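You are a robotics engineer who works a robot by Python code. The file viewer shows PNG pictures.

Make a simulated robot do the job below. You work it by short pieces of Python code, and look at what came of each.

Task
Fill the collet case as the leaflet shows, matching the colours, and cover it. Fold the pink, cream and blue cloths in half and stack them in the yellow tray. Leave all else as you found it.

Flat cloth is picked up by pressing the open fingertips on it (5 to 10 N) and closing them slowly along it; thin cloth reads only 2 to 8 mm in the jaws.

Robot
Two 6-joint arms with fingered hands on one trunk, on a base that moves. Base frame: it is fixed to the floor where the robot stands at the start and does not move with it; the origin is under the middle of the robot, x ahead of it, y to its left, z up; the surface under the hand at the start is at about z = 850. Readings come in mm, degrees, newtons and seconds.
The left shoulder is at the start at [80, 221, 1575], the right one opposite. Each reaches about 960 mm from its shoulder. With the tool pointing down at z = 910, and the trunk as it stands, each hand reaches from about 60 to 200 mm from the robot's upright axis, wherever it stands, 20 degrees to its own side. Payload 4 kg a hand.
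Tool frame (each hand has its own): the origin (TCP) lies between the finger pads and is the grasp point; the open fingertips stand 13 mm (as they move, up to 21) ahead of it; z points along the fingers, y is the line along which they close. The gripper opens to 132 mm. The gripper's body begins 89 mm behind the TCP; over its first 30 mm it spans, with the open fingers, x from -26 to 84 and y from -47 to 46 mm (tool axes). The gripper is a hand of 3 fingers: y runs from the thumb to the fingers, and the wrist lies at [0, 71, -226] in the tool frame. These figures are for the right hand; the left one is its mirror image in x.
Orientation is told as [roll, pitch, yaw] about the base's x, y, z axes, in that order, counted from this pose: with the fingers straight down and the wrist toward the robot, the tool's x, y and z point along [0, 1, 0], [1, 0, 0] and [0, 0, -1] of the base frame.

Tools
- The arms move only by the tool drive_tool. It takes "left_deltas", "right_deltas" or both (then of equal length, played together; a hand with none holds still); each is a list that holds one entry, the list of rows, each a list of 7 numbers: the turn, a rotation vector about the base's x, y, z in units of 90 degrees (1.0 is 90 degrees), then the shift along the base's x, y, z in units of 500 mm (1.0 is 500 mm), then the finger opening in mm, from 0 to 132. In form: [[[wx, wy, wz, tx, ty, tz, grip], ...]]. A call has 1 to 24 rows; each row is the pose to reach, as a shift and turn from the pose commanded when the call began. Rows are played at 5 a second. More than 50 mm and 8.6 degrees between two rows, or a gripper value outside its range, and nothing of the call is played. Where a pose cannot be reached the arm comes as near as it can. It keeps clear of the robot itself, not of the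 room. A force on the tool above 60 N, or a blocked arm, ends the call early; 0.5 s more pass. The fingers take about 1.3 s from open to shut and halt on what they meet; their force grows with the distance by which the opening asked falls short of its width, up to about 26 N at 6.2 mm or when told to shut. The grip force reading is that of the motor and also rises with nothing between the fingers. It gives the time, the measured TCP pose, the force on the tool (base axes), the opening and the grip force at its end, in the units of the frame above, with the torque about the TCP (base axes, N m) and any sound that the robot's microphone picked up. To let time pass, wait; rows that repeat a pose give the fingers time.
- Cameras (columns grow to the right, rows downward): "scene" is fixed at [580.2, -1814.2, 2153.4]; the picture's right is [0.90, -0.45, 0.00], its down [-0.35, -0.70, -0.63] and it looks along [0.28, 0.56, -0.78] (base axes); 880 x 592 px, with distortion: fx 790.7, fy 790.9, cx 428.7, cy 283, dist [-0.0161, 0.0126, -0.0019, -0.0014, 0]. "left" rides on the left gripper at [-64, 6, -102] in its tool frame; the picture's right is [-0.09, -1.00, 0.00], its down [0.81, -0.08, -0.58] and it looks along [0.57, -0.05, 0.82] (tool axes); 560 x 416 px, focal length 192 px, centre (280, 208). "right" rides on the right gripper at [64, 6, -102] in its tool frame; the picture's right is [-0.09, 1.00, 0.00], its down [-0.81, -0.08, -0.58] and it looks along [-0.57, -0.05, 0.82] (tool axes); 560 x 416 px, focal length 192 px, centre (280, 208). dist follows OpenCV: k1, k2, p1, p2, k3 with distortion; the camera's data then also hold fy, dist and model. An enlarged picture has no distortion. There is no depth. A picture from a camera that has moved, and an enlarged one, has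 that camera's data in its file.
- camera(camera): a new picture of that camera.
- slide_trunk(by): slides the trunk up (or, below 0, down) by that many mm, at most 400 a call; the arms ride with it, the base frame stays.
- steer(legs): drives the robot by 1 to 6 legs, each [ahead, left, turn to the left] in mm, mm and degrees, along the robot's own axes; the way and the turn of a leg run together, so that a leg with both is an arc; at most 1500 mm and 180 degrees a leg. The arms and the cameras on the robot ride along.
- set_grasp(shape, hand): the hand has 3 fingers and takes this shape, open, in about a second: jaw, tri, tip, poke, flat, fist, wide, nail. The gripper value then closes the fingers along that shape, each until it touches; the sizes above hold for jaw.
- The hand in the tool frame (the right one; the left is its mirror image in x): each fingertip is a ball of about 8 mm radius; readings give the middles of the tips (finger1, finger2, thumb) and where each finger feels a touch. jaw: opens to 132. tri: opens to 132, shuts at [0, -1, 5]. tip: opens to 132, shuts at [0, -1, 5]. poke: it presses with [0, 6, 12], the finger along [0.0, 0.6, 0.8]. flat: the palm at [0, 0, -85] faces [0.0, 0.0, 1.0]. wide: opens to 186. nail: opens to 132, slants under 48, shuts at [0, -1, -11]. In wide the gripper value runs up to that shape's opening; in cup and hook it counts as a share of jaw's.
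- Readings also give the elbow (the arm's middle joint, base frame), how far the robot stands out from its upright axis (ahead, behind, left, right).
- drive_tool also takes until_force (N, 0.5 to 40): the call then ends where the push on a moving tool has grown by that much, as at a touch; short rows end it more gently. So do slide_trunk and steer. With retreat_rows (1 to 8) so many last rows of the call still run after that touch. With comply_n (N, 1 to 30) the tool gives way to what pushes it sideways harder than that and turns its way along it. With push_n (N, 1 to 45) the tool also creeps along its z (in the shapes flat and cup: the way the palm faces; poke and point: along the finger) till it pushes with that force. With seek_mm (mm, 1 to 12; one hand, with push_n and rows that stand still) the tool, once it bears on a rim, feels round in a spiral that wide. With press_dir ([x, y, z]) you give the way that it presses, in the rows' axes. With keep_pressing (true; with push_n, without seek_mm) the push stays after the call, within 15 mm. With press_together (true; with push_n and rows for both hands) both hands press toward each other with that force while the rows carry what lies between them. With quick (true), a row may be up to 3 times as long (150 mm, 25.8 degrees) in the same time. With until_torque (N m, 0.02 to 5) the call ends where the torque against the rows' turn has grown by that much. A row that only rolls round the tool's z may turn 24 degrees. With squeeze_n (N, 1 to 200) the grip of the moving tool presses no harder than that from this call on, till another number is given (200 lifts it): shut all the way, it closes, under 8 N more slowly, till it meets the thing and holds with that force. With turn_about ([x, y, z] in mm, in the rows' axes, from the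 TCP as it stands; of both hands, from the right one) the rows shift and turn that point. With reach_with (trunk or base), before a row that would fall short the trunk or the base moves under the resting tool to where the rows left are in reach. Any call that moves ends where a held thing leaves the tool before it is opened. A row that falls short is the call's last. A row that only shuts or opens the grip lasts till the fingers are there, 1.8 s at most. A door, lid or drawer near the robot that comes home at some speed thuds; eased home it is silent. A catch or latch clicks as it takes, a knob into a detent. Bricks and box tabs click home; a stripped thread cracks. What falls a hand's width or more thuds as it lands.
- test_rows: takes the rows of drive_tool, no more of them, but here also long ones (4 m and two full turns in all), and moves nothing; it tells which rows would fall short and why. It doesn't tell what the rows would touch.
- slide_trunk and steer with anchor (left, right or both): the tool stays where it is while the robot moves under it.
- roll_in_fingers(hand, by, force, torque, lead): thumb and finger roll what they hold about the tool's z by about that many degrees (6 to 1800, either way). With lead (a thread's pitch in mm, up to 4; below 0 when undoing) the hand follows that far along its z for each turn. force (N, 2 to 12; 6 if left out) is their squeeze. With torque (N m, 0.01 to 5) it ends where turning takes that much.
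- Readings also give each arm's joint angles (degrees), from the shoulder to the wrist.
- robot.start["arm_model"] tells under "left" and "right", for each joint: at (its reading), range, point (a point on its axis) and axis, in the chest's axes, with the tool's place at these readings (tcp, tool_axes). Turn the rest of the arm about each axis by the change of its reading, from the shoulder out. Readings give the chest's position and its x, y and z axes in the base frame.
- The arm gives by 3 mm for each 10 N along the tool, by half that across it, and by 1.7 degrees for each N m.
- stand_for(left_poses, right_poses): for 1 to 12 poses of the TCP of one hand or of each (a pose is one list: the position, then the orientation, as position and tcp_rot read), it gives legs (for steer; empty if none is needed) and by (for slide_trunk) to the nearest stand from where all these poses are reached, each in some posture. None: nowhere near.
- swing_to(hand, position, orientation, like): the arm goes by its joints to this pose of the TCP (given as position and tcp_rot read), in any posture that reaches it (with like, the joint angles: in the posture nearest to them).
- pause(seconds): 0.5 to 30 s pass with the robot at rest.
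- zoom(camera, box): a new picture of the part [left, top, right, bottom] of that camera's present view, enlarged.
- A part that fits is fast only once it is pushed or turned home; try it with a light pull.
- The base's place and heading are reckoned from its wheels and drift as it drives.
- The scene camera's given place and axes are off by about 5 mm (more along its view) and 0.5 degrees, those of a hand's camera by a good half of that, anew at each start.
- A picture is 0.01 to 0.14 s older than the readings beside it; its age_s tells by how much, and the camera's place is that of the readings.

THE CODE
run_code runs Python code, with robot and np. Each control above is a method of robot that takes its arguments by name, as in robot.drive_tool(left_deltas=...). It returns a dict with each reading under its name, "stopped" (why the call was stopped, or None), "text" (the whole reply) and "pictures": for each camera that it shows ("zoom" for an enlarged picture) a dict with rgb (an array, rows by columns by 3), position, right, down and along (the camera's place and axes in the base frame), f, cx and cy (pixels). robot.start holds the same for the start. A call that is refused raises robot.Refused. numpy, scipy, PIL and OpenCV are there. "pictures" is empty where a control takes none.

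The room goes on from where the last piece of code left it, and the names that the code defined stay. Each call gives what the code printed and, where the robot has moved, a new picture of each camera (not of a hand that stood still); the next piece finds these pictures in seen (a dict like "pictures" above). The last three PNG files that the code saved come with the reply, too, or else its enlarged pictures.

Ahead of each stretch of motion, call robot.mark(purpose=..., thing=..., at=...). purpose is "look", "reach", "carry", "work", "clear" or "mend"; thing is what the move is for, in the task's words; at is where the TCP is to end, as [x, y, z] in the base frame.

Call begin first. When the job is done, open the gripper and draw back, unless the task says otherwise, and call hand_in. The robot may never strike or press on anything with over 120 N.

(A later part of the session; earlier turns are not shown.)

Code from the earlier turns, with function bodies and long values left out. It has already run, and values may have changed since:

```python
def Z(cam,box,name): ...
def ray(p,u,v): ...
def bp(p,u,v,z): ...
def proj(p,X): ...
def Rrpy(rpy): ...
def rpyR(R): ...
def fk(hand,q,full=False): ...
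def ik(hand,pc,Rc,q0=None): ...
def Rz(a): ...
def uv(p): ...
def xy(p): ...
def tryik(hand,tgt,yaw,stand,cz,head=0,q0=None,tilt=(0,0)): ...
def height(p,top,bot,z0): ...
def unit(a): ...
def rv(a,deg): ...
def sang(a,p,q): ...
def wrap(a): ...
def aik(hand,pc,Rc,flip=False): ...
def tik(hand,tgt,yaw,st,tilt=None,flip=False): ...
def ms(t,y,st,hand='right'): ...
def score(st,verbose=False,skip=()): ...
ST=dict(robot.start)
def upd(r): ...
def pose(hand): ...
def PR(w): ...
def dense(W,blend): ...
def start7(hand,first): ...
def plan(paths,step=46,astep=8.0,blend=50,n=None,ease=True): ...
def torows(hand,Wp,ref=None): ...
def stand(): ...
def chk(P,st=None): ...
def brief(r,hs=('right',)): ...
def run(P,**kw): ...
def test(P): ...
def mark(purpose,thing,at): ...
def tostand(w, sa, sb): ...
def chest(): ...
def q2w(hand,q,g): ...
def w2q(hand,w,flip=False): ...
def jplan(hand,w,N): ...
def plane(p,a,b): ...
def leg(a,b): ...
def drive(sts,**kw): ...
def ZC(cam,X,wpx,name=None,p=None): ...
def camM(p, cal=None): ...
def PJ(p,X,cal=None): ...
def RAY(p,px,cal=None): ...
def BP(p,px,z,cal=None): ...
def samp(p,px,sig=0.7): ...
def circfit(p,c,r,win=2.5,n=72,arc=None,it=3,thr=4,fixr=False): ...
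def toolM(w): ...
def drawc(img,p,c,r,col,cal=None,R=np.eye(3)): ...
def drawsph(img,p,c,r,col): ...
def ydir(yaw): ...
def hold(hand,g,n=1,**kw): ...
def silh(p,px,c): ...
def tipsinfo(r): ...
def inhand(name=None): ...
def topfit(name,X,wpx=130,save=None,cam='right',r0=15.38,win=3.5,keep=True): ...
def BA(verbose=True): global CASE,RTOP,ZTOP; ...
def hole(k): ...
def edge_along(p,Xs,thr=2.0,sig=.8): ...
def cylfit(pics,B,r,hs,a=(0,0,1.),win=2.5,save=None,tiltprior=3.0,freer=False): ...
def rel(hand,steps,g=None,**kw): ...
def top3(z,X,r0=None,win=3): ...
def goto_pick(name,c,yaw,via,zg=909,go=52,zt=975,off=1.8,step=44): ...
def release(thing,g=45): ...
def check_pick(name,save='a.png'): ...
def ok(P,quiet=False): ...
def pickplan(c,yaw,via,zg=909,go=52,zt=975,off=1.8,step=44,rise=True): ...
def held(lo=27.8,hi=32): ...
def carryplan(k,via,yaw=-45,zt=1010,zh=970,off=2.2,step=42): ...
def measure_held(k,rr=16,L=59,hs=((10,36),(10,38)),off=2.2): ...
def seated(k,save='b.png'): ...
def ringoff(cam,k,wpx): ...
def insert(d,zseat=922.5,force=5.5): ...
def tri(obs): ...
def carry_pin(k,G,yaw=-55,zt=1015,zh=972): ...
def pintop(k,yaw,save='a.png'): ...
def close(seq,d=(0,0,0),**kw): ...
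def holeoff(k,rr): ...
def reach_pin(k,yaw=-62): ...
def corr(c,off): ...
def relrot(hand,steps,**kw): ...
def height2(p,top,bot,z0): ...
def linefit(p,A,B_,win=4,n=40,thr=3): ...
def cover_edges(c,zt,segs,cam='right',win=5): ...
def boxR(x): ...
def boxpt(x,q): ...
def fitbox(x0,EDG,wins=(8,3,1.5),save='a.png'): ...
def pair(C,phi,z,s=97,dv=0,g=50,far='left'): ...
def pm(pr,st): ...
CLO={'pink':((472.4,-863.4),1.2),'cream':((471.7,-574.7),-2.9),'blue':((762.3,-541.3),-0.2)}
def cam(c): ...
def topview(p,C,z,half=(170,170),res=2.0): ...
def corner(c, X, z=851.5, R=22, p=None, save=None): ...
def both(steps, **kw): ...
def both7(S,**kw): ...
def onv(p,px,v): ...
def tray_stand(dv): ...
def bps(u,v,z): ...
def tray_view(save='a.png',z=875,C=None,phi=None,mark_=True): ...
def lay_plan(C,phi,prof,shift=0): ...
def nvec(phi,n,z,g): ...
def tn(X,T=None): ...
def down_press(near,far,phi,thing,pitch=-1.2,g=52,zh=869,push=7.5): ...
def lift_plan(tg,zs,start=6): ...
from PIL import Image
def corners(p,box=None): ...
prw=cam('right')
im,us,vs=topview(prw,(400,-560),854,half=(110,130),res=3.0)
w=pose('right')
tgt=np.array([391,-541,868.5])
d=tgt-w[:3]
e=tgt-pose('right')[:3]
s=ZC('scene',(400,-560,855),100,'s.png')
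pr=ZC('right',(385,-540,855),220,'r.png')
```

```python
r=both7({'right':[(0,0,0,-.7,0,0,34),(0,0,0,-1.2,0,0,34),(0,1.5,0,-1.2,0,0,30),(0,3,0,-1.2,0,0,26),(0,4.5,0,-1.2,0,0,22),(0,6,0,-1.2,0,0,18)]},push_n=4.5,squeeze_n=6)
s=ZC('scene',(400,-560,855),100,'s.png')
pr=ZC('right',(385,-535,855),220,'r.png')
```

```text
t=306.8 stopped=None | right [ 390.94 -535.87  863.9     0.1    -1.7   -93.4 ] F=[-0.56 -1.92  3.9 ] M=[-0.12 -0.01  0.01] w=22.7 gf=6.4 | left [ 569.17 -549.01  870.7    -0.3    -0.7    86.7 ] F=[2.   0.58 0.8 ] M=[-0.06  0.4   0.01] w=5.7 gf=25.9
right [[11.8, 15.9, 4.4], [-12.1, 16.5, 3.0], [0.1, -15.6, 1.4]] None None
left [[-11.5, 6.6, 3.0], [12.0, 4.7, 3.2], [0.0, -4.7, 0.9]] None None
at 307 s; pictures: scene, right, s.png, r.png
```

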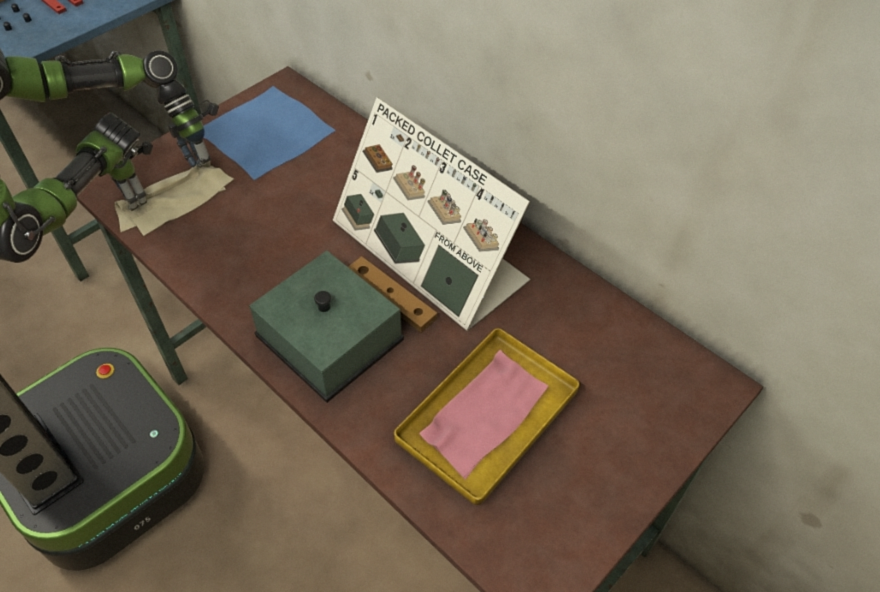

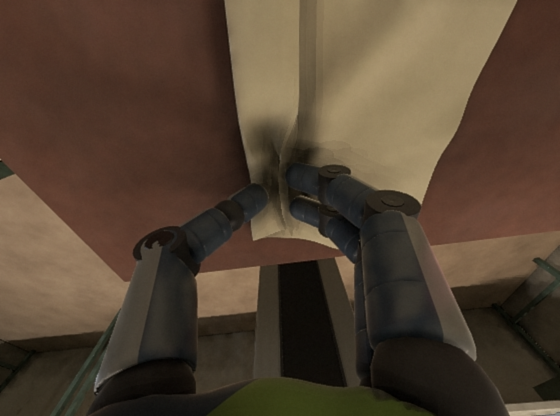

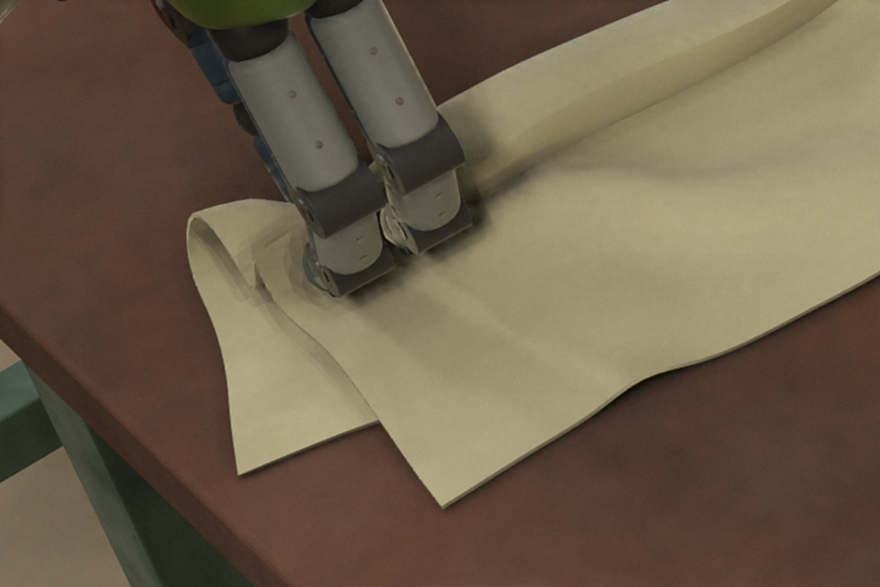

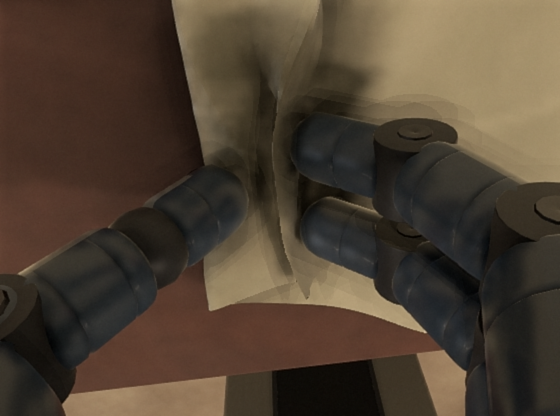

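```python
r=both({'right':[(0,2,0,14),(0,4,0,10),(0,6,0,6),(0,7.5,0,3),(0,9,0,0),(0,9,0,0)]},push_n=4,squeeze_n=7.5)
s=ZC('scene',(400,-560,855),100,'s.png')
pr=ZC('right',(385,-525,855),220,'r.png')
print('tn',BP(s,(443,507),853))
```

```text
t=309.1 stopped=None | right [ 390.87 -526.54  864.      0.1    -1.7   -93.3 ] F=[ 0.3 -1.9  4.4] M=[-0.11  0.01  0.03] w=9.7 gf=7.7 | left [ 569.23 -549.14  870.8    -0.3    -0.7    86.7 ] F=[2.35 0.99 1.1 ] M=[-0.13  0.47  0.01] w=5.7 gf=25.9
right [[12.4, 8.3, 4.4], [-12.9, 9.5, 4.3], [0.7, -8.8, 2.2]] None None
left [[-11.5, 6.6, 3.0], [12.0, 4.7, 3.2], [0.0, -4.7, 0.9]] None None
tn [[ 355.   -635.26  853.  ]]
at 309 s; pictures: scene, right, s.png, r.png
```

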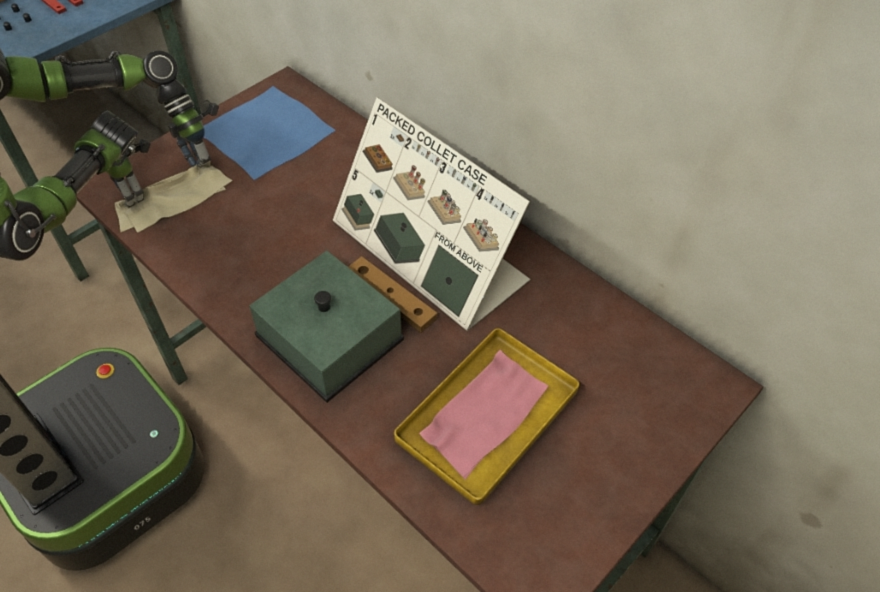

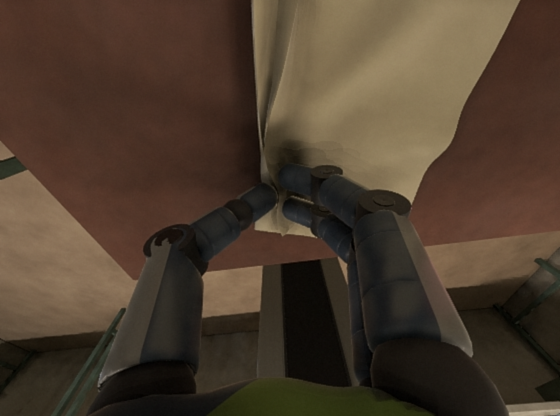

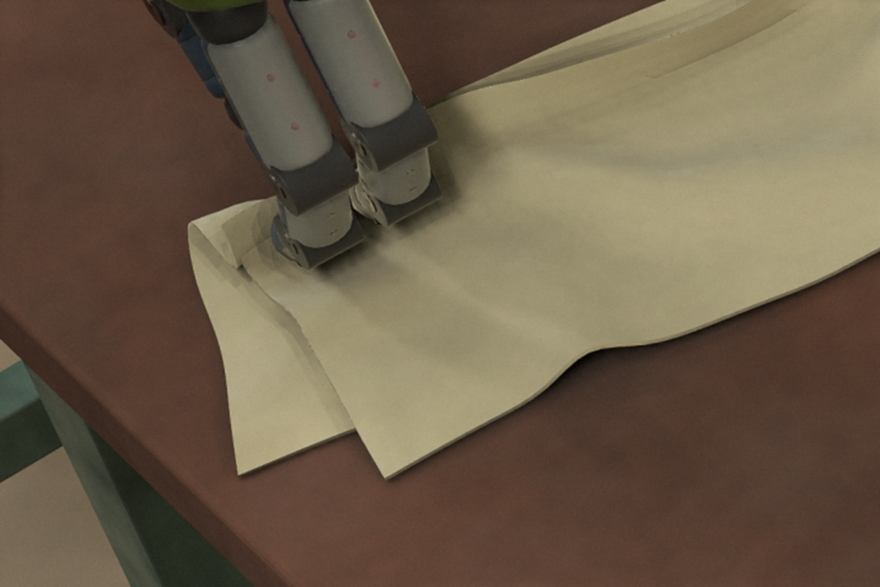

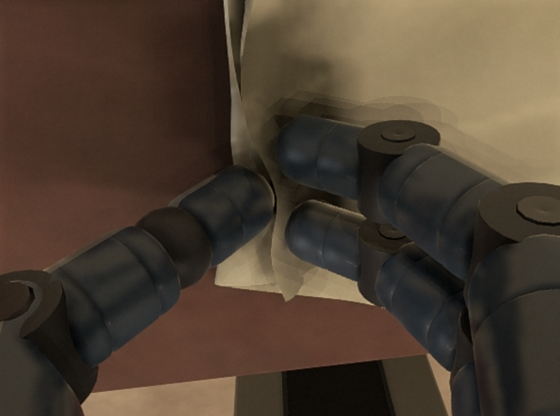

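```python
r=both({'right':[(0,0,0,0)]*2},push_n=2,squeeze_n=200)
r=relrot('right',[(0,1,3,0,0,0,0),(.5,5,8,.3,0,-1,0),(1.5,12,13,.6,0,-2.5,0),(2.5,20,16,1,0,-4,0),(3.5,27,17,1,0,-5.5,0),(4,32,16,1,0,-6.5,0)])
s=ZC('scene',(460,-560,855),135,'s.png')
pr=ZC('right',(385,-510,855),300,'r.png')
print(pose('left'),ST['left_wrist_force'])
```

```text
t=309.9 stopped=None | right [ 390.75 -526.29  864.      0.1    -1.6   -93.4 ] F=[ 0.47 -0.48  1.9 ] M=[-0.05 -0.02 -0.02] w=8.3 gf=26.4 | left [ 569.36 -548.76  870.7    -0.3    -0.7    86.7 ] F=[1.78 0.55 0.9 ] M=[-0.06  0.42  0.01] w=5.7 gf=26.4
right [[11.9, 7.8, 4.0], [-12.2, 7.2, 3.0], [-0.2, -7.5, 1.2]] None [0.51, -1.01, 3.08]
left [[-11.5, 6.6, 3.0], [12.0, 4.7, 3.2], [0.0, -4.7, 0.9]] None [1.67, 1.39, 0.84]
t=311.6 stopped=None | right [ 395.49 -494.39  879.7     0.1    -0.8   -99.9 ] F=[ 1.96 -0.46 -0.8 ] M=[-0.08  0.01 -0.01] w=7.8 gf=26.5
[ 569.11 -548.57  870.6    -0.2    -0.7    86.6 ] [0.1, 1.4, 0.8]
at 312 s; pictures: scene, right, s.png, r.png
```

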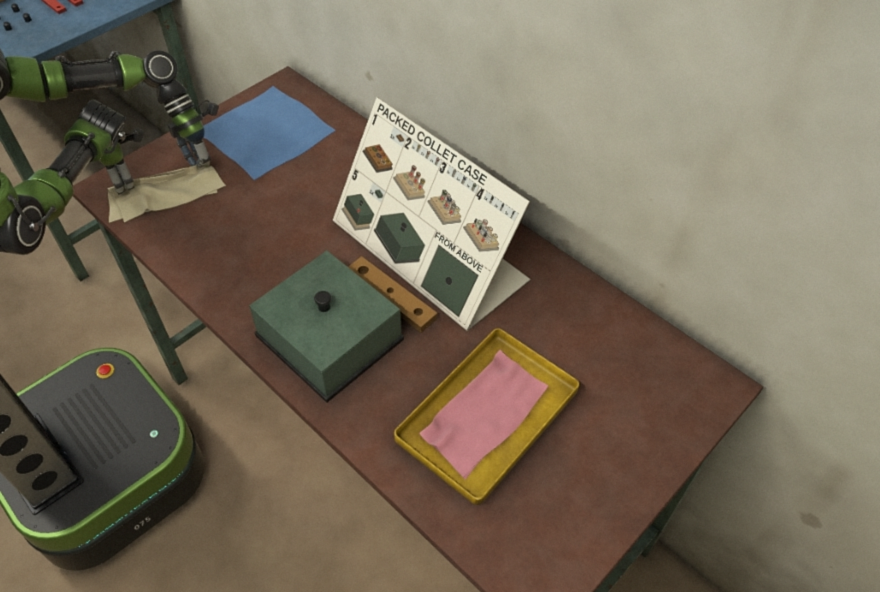

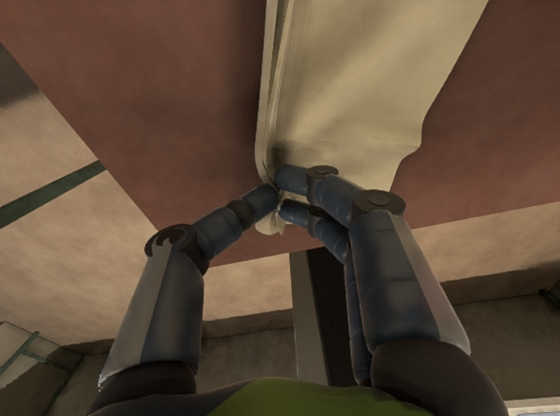

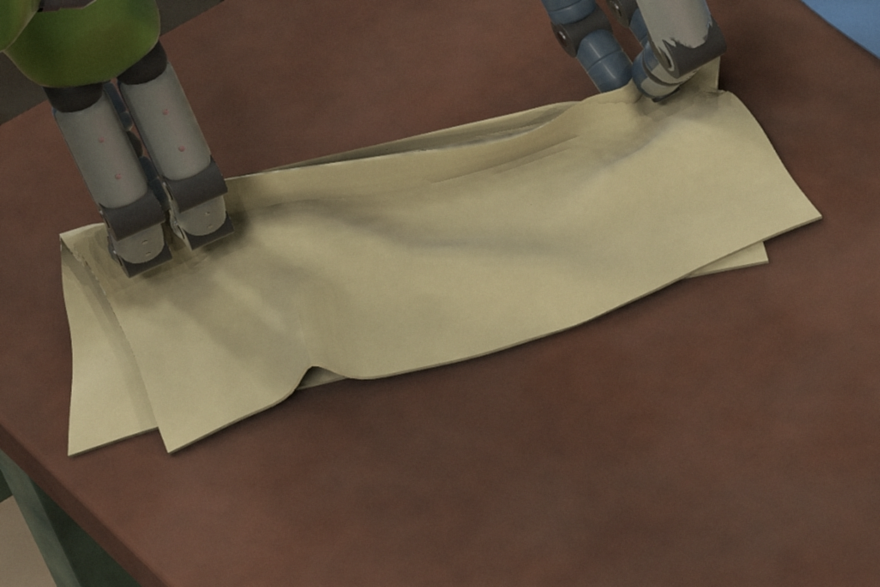

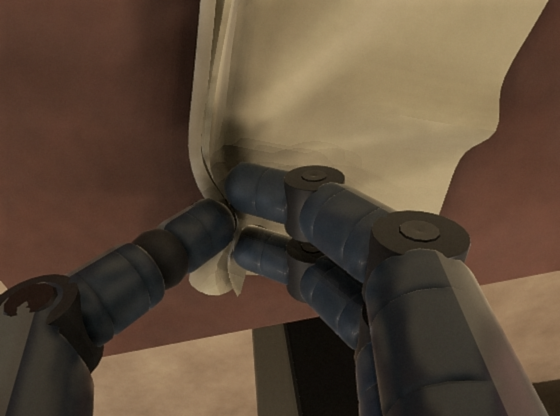

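```python
for nm,px in dict(bn=(69,456),tn=(168,453),tf=(821,216),bf=(767,262)).items(): print(nm,np.round(BP(s,px,853),1))
s2=ZC('scene',(385,-510,865),60,'s.png')
pr2=ZC('right',(425,-500,870),200,'r.png')
pl=ZC('left',(500,-535,865),260,'l.png')
```

```text
bn [[ 320.8 -544.4  853. ]]
tn [[ 345.9 -567.7  853. ]]
tf [[ 576.4 -633.4  853. ]]
bf [[ 548.6 -638.9  853. ]]
at 312 s; pictures: s.png, r.png, l.png
```

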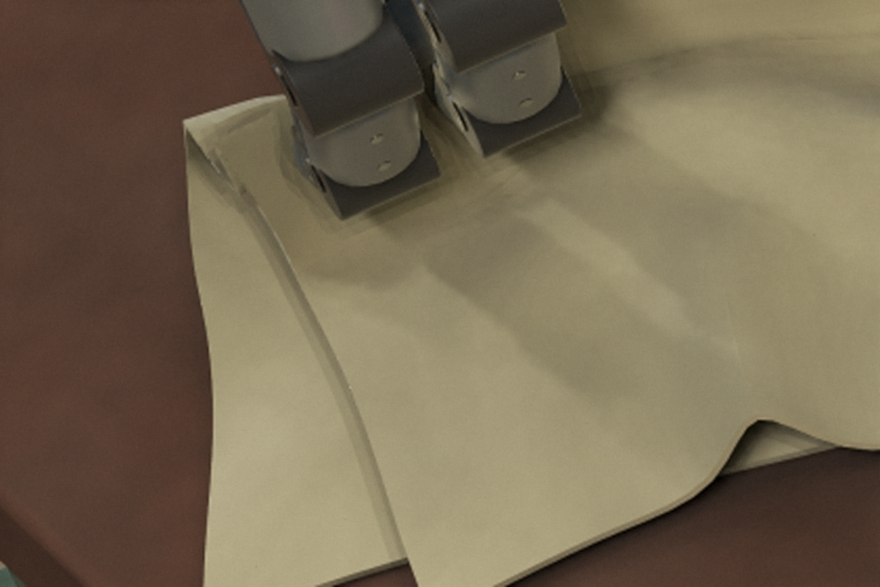

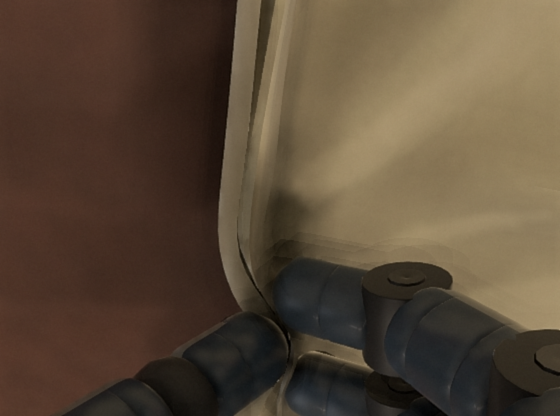

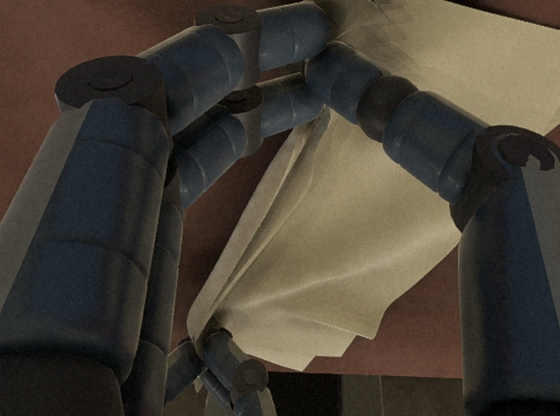

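```python
tg={'right':np.array([398,-492,872,0,-.4,-93,0]),'left':np.array([578,-503,871,0,-.4,87,0])}
P=plan({h:[tg[h]] for h in tg},step=16); chk(P)
if ok(P):
    mark('mend','cream cloth',tg['right']); r=run(P)
    phi=-3
    r=both([nvec(phi,n,z,g) for n,z,g in [(1,1,10),(4,1,20),(8,2,28),(14,8,28),(20,16,28),(20,26,28),(8,32,28)]])
s=ZC('scene',(470,-540,855),135,'s.png')
pr=ZC('right',(395,-520,855),300,'r.png')
pl=ZC('left',(570,-520,855),300,'l.png')
```

```text
right 5 rows; min joint margin 49.3, min reach margin 138.5 end q [-36.32  -0.58   0.    84.44  35.56 -63.09 115.39]
left 5 rows; min joint margin 40.8, min reach margin 56.1 end q [-10.02  19.13   0.    58.67  40.63 -74.15  90.24]
t=313.1 stopped=None | right [ 397.73 -491.57  871.4     0.     -0.3   -93.2 ] F=[0.36 0.72 0.1 ] M=[-0.12 -0.02  0.01] w=7.7 gf=25.7 | left [ 578.26 -502.96  870.7    -0.1    -0.5    87.1 ] F=[1.78 0.55 1.2 ] M=[-0.07  0.46  0.01] w=5.7 gf=26.5
t=315.0 stopped=None | right [ 397.77 -484.07  903.5     0.     -0.3   -93.2 ] F=[-0.09  0.66 -0.8 ] M=[-0.09  0.    0.02] w=27.2 gf=0.1 | left [ 578.78 -495.    903.3    -0.2    -0.6    87.2 ] F=[2.42 1.81 0.5 ] M=[-0.26  0.47 -0.02] w=29.5 gf=0.1
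right [[12.3, 21.9, 6.5], [-12.1, 22.2, 6.6], [-0.4, -23.0, 3.6]] None None
left [[-12.2, 21.3, 4.3], [12.4, 22.3, 5.0], [0.8, -21.7, 3.7]] None None
at 315 s; pictures: scene, right, left, s.png, r.png, l.png
```

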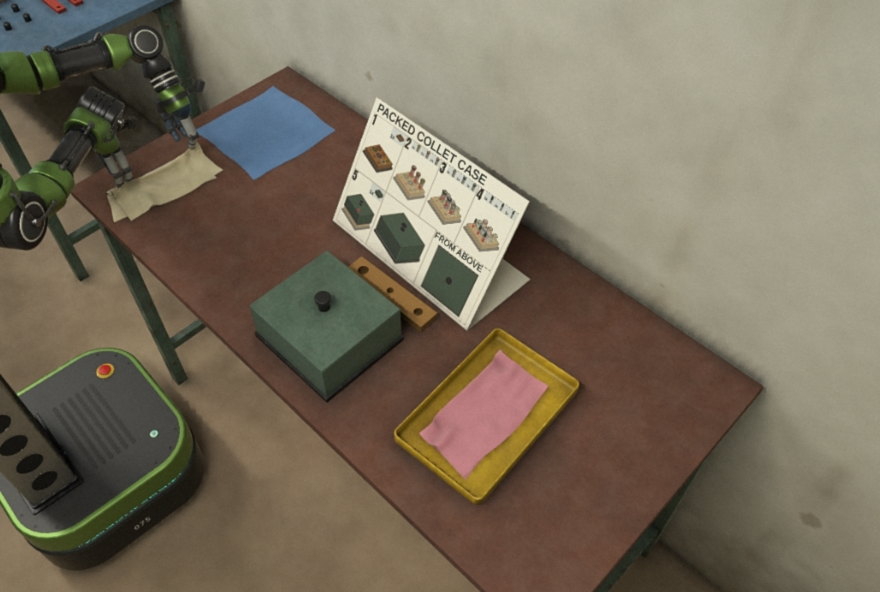

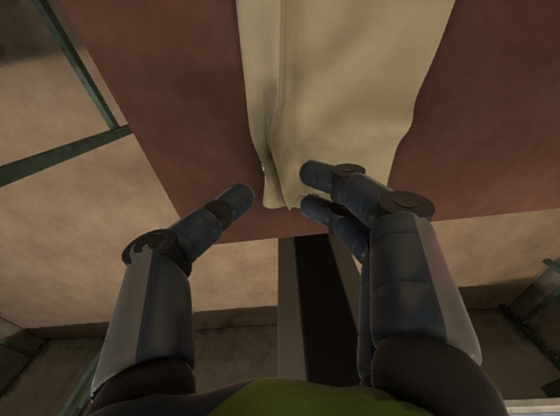

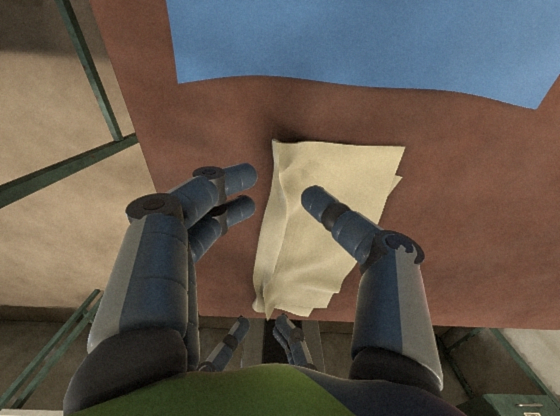

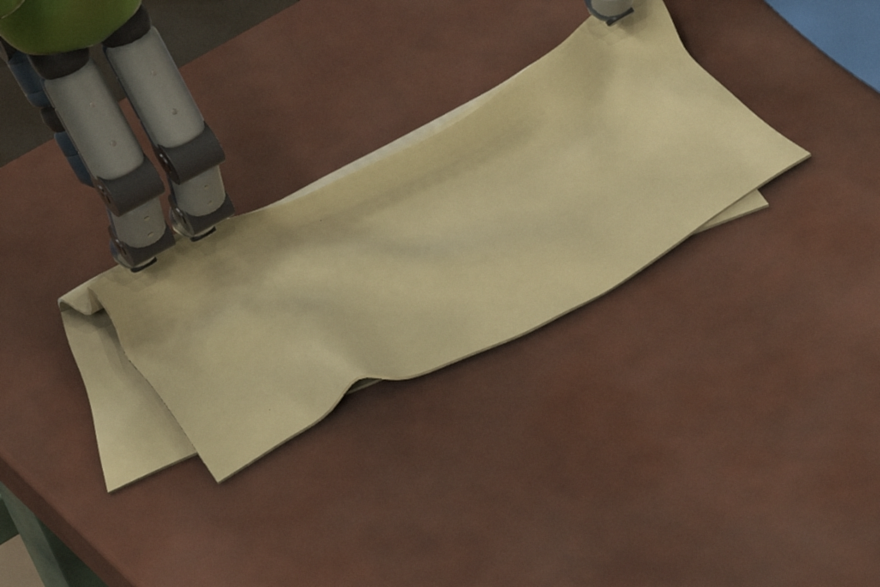

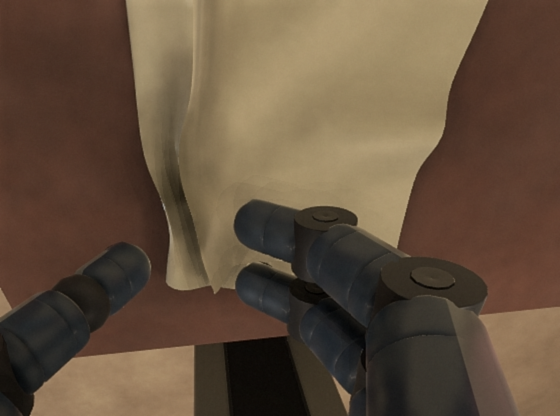

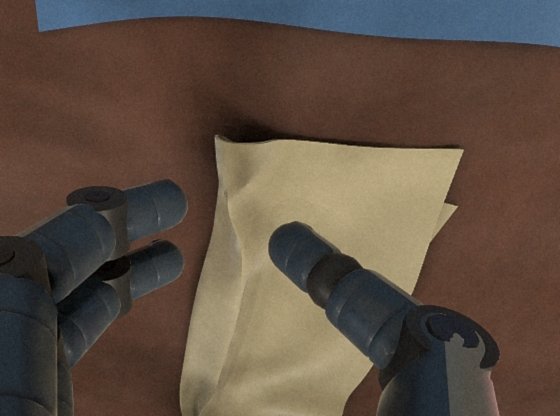

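```python
for nm,px in dict(bn=(107,491),tn=(218,482),tf=(810,153),bf=(767,206),h1=(410,379),h2=(610,292),e1=(130,362)).items(): print(nm,np.round(BP(s,px,853),1))
print('ridge near',tri([(s,(91,287)),(pr,(216,292))]))
print('L tf',BP(pl,(463,149),853),'bf',BP(pl,(458,206),853),'apex',[BP(pl,(216,136),z) for z in (860,875)])
print('R', [np.round(BP(pr,px,866),1) for px in [(205,250),(178,150),(196,40)]])
a,_,_=topview(cam('right'),(470,-530),855,half=(170,130),res=2.0); b,_,_=topview(cam('left'),(470,-530),855,half=(170,130),res=2.0)
Image.fromarray(np.hstack([a,b])).save('t.png')
print(CLO)
```

```text
bn [[ 329.5 -550.8  853. ]]
tn [[ 359.1 -574.6  853. ]]
tf [[ 603.8 -585.1  853. ]]
bf [[ 575.9 -597.   853. ]]
h1 [[ 434.4 -579.4  853. ]]
h2 [[ 509.7 -593.4  853. ]]
e1 [[ 368.9 -501.2  853. ]]
ridge near (array([ 370.59, -489.05,  880.58]), [0.29, 0.29])
L tf [[ 602.96 -595.43  853.  ]] bf [[ 576.85 -604.21  853.  ]] apex [array([[ 604.67, -490.51,  860.  ]]), array([[ 608.77, -491.02,  875.  ]])]
R [array([[ 383.6, -486.6,  866. ]]), array([[ 426.6, -482.6,  866. ]]), array([[ 458.6, -494.2,  866. ]])]
{'pink': ((472.4, -863.4), 1.2), 'cream': ((471.7, -574.7), -2.9), 'blue': ((762.3, -541.3), -0.2)}
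at 315 s; pictures: t.png
```

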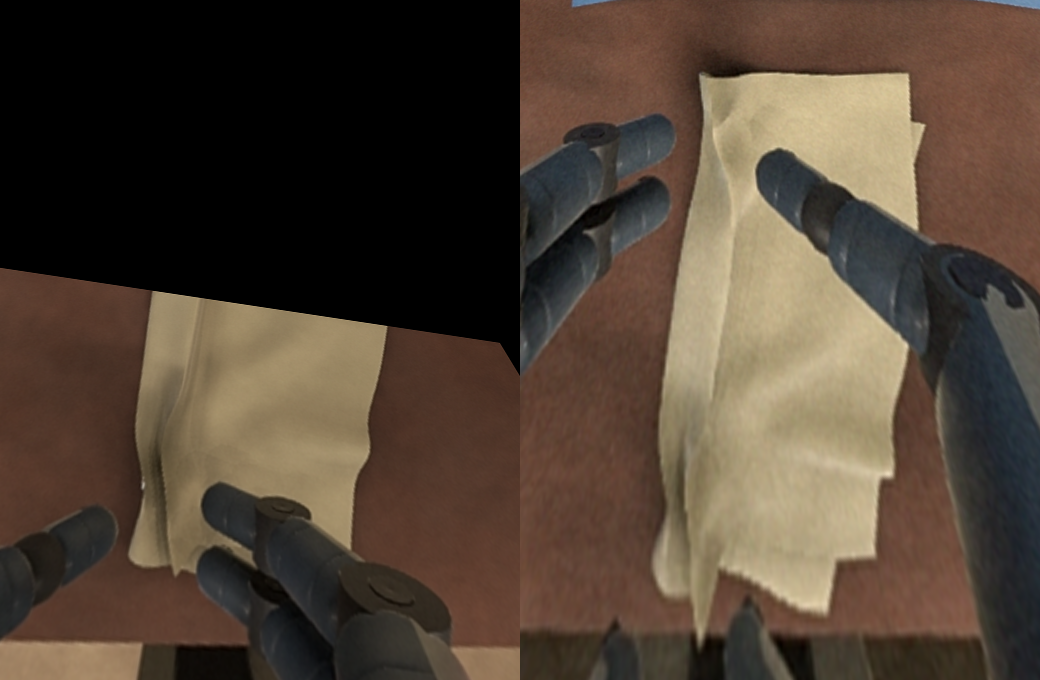

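```python
for dv in (0,-80,-130,-170):
    P={'right':np.array([[400,-537+dv,866,0,-.3,-91,24]]),'left':np.array([[572,-552+dv,866,0,-.3,89,24]])}
    print(dv); chk(P); print(ok(P))
print(ST['trunk travel left (down, up)'])
```

```text
0
right 1 rows; min joint margin 47.5, min reach margin 145.3 end q [-29.69  -3.25   0.    86.26  38.07 -67.51 107.23]
left 1 rows; min joint margin 47.0, min reach margin 51.0 end q [-15.77  20.63   0.    55.52  40.88 -67.96  95.11]
True
-80
right 1 rows; min joint margin 39.5, min reach margin 161.5 end q [-16.91  -7.42   0.    90.45  39.82 -75.53  96.84]
left 1 rows; min joint margin 41.8, min reach margin 27.4 end q [-24.09  27.97   0.    43.81  41.63 -59.4   98.6 ]
True
-130
right 1 rows; min joint margin 33.9, min reach margin 166.0 end q [ -8.06  -8.61   0.    91.58  40.14 -81.12  89.94]
left 1 rows; min joint margin 27.6, min reach margin 8.4 end q [-28.74  36.03   0.    29.62  43.99 -51.97  97.41]
True
-170
right 1 rows; min joint margin 29.3, min reach margin 166.4 end q [ -0.8   -8.72   0.    91.67  39.88 -85.75  84.37]
left 1 rows; min joint margin 10.3, min reach margin -8.9 end q [-32.15  45.41   0.    12.29  48.92 -44.31  92.47]
['left hand would fall short: row 1 (row 1: the arm is stretched; short by 13.0 mm and 0.0 degrees; the last pose is in reach with the trunk moved by -150.0 mm; with reach_with the robot looks for a place from which the rows are in reach)']
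False
[-799.0, 41.0]
at 315 s; pictures: scene
```

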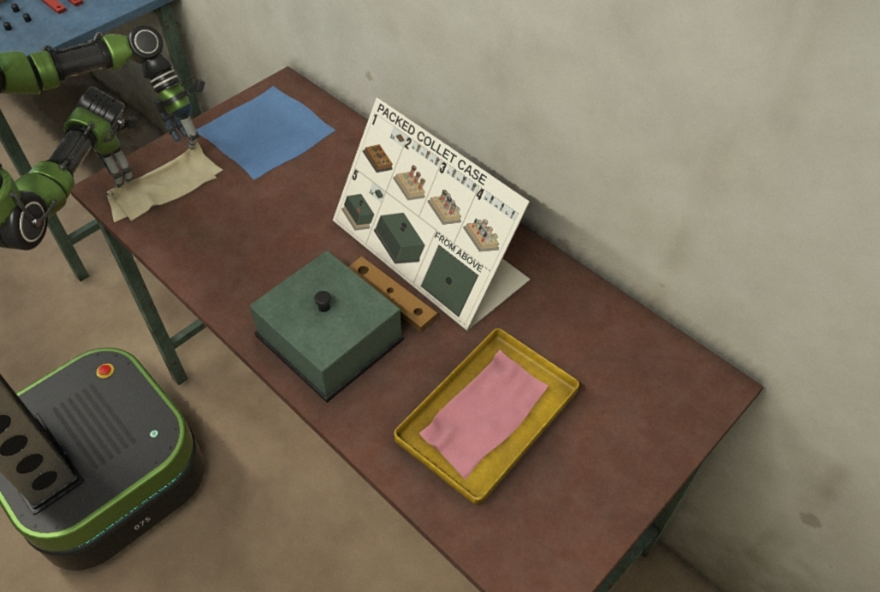

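```python
mark('mend','cream cloth',(400,-537,866))
r=drive([(26,-590,-3.4)])
s=ZC('scene',(470,-540,855),135,'s.png')
a,_,_=topview(cam('right'),(470,-530),855,half=(170,130),res=2.0); b,_,_=topview(cam('left'),(470,-530),855,half=(170,130),res=2.0)
Image.fromarray(np.hstack([a,b])).save('t.png')
```

```text
legs [[ 13.55 -51.01   0.  ]] stand [  23.52 -590.85   -3.3  1546.4 ]
t=316.9 stopped=None | right [ 407.83 -534.71  903.6     0.     -0.4   -93.2 ] F=[ 0.1  0.6 -0.7] M=[-0.08 -0.01  0.01] w=27.2 gf=0.0 | left [ 588.93 -545.67  902.8    -0.2    -0.2    87.1 ] F=[2.41 0.23 1.1 ] M=[0.01 0.45 0.  ] w=29.5 gf=0.0
at 317 s; pictures: scene, right, left, s.png, t.png
```

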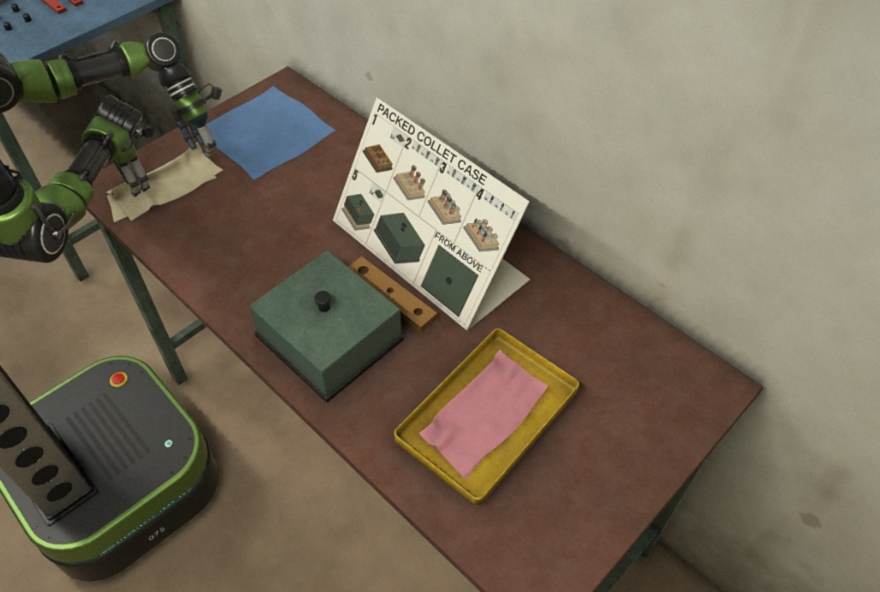

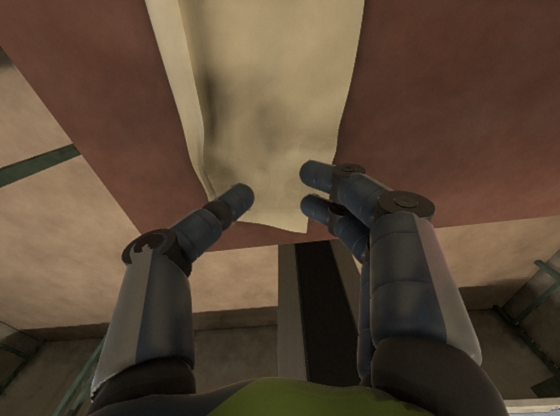

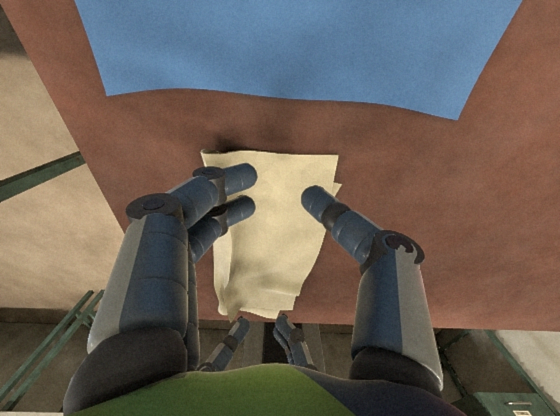

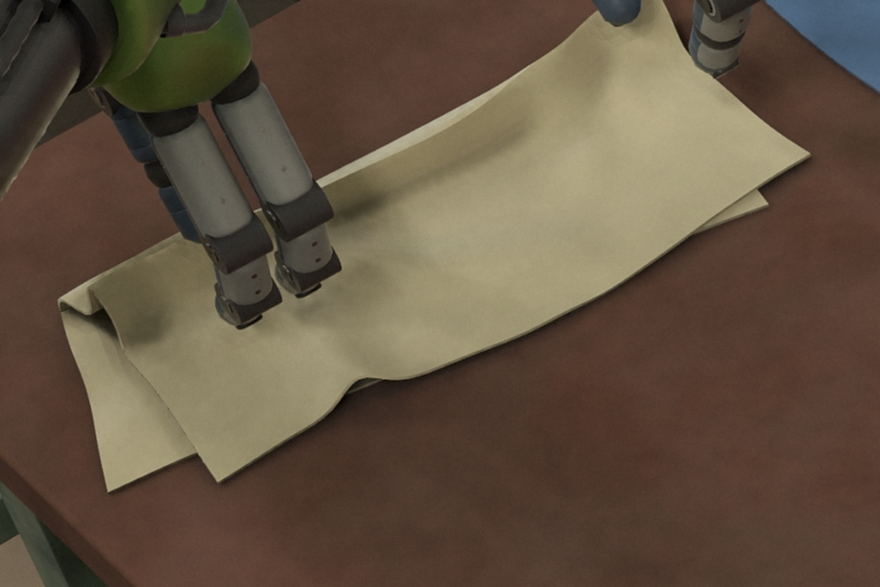

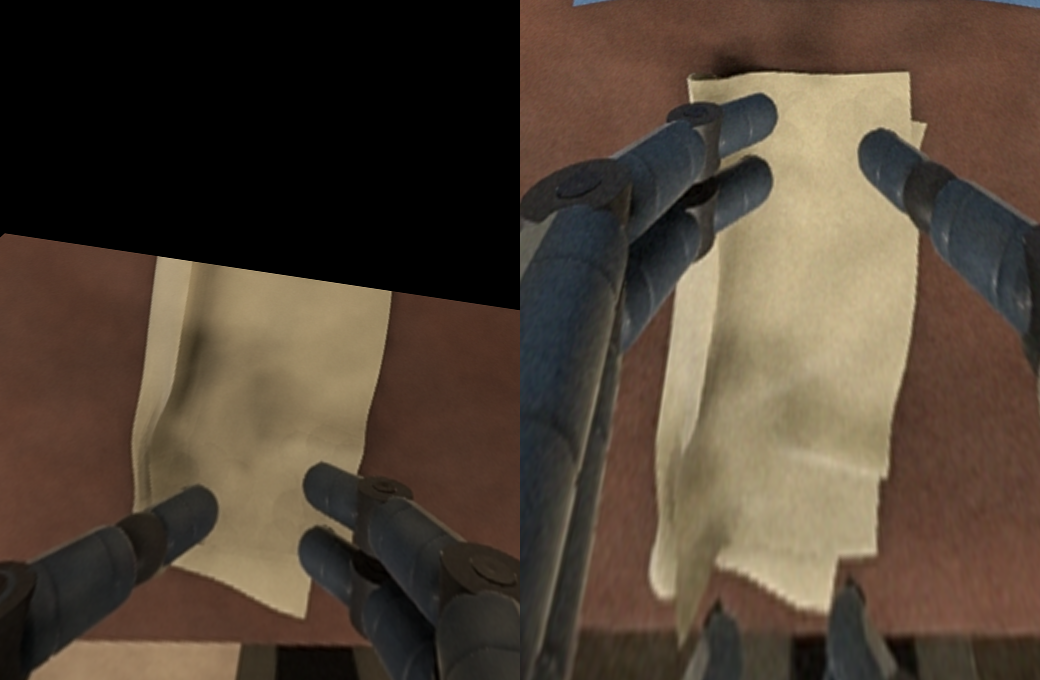

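```python
pr_={'right':np.array([400,-535,867,0,-.3,-93,27]),'left':np.array([574,-550,867,0,-.3,87,27])}
P=plan({h:[pr_[h]+[0,0,10,0,0,0,0],pr_[h]] for h in pr_},step=14,blend=8); chk(P)
r=run(P)
e={h:pr_[h][:2]-pose(h)[:2] for h in pr_}
S={'right':[(e['right'][0],e['right'][1],0,27)]*5+[(e['right'][0]+f*4,e['right'][1]-d,0,27) for d,f in [(3,0),(9,.1),(18,.2),(29,.35),(41,.5),(53,.65),(65,.8),(75,.9),(80,1)]],
   'left':[(e['left'][0],e['left'][1],0,27)]*5+[(e['left'][0]+f*6,e['left'][1]-d,0,27) for d,f in [(3,0),(9,.1),(18,.2),(29,.35),(41,.5),(53,.65),(65,.8),(75,.9),(80,1)]]}
r=both(S,push_n=3.5)
s=ZC('scene',(470,-590,855),150,'s.png')
a,_,_=topview(cam('right'),(470,-590),855,half=(170,150),res=2.0); b,_,_=topview(cam('left'),(470,-590),855,half=(170,150),res=2.0)
Image.fromarray(np.hstack([a,b])).save('t.png')
```

```text
right 5 rows; min joint margin 49.0, min reach margin 134.7 end q [-37.94  -0.45   0.    83.43  35.39 -61.34 116.34]
left 5 rows; min joint margin 36.1, min reach margin 65.0 end q [ -9.77  16.93   0.    61.18  40.67 -74.62  90.15]
t=318.2 stopped=None | right [ 400.45 -536.19  867.2    -0.1    -0.3   -93.2 ] F=[-0.09  0.66  0.5 ] M=[-0.14  0.    0.02] w=27.2 gf=0.0 | left [ 574.42 -551.56  867.2    -0.1    -0.3    87.1 ] F=[1.65 0.81 1.7 ] M=[-0.09  0.37  0.04] w=26.3 gf=0.1
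t=321.7 stopped=None | right [ 404.25 -613.32  865.3     0.     -0.2   -93.3 ] F=[-0.58  5.07  5.5 ] M=[-0.13 -0.04  0.02] w=26.9 gf=0.0 | left [ 579.35 -629.72  865.2     0.     -0.5    87.1 ] F=[1.05 0.59 3.3 ] M=[-0.13  0.48  0.04] w=29.0 gf=0.0
right [[11.9, 20.5, 5.5], [-12.0, 21.0, 4.3], [-0.4, -23.0, 3.6]] None None
left [[-11.7, 23.7, 4.9], [11.9, 22.7, 5.0], [0.8, -21.7, 3.7]] None None
at 322 s; pictures: scene, right, left, s.png, t.png
```

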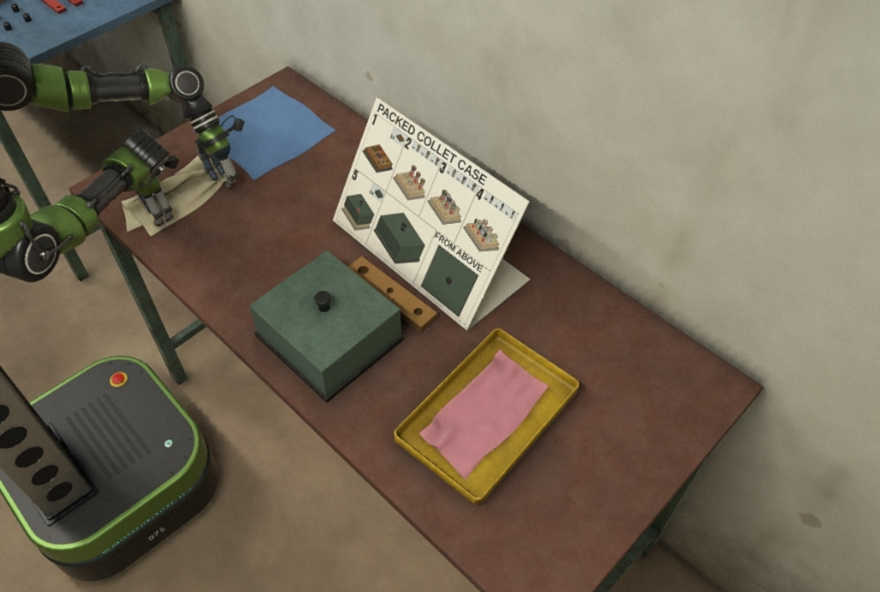

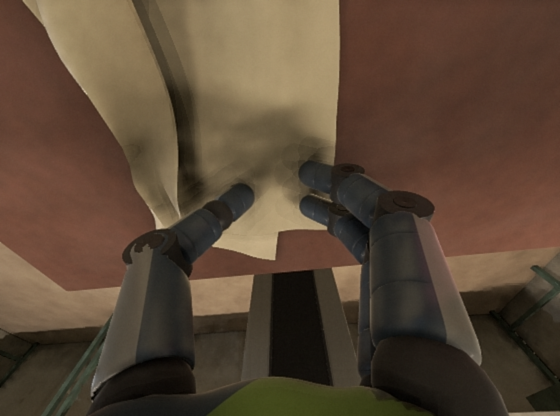

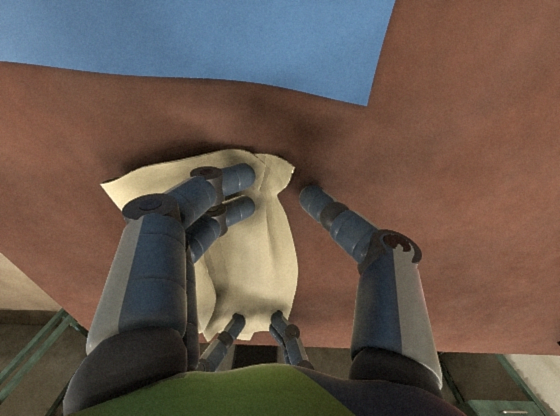

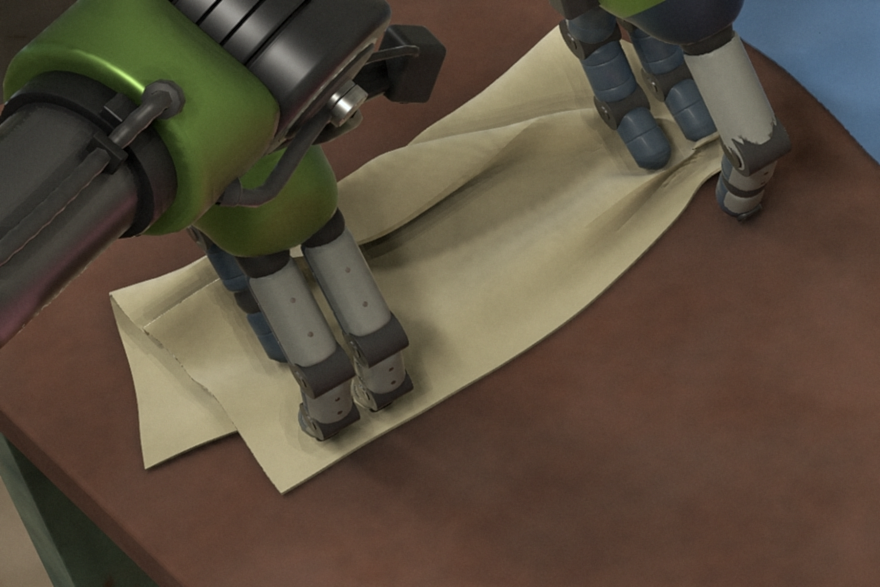

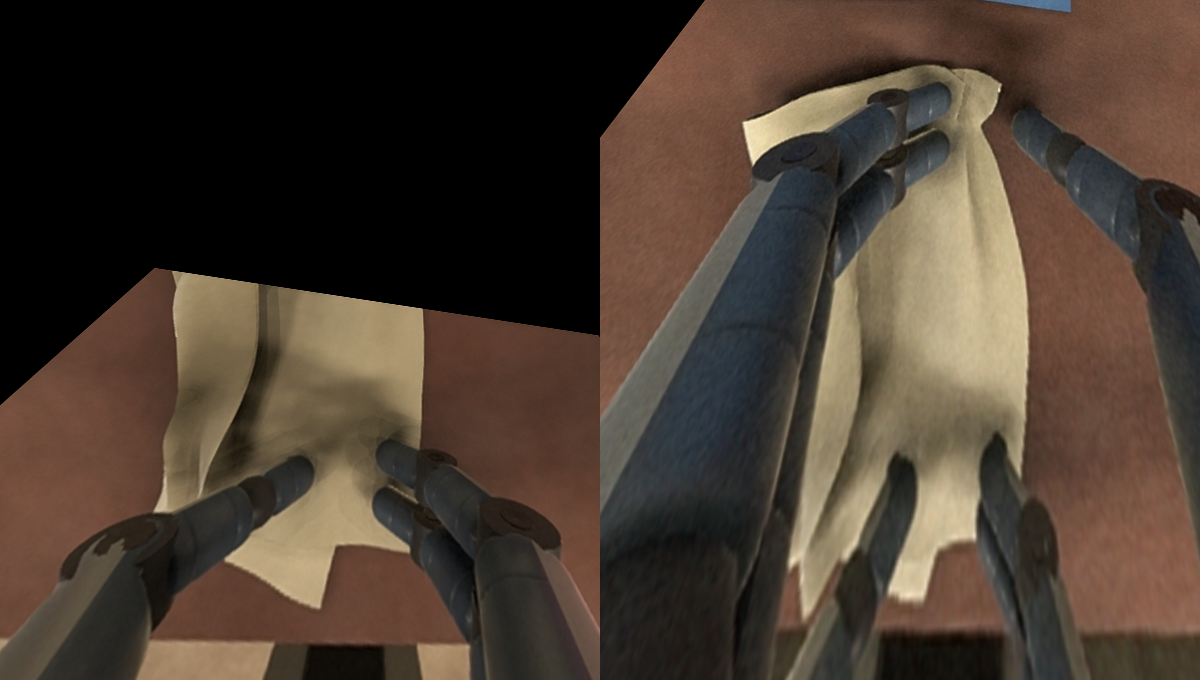

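```python
r=both([(0,0,6,27),(0,0,20,30),(0,0,42,34),(0,0,62,38),(0,0,70,40)])
s=ZC('scene',(470,-570,855),150,'s.png')
a,_,_=topview(cam('right'),(470,-590),855,half=(170,150),res=2.0); b,_,_=topview(cam('left'),(470,-590),855,half=(170,150),res=2.0)
Image.fromarray(np.hstack([a,b])).save('t.png')
pl=ZC('left',(540,-570,855),330,'l.png')
```

```text
t=323.5 stopped=None | right [ 404.04 -615.16  933.1     0.     -0.3   -93.2 ] F=[-0.12  0.89 -0.9 ] M=[-0.13 -0.03  0.01] w=39.2 gf=0.2 | left [ 579.88 -630.33  934.7     0.     -0.4    87.1 ] F=[1.84 0.74 0.5 ] M=[-0.11  0.36  0.  ] w=39.1 gf=0.1
right [[11.9, 28.1, 5.2], [-12.3, 27.7, 5.1], [-0.1, -29.3, 4.6]] None None
left [[-11.4, 28.3, 5.7], [12.6, 28.7, 4.8], [-0.5, -29.0, 4.0]] None None
at 323 s; pictures: scene, right, left, s.png, t.png, l.png
```

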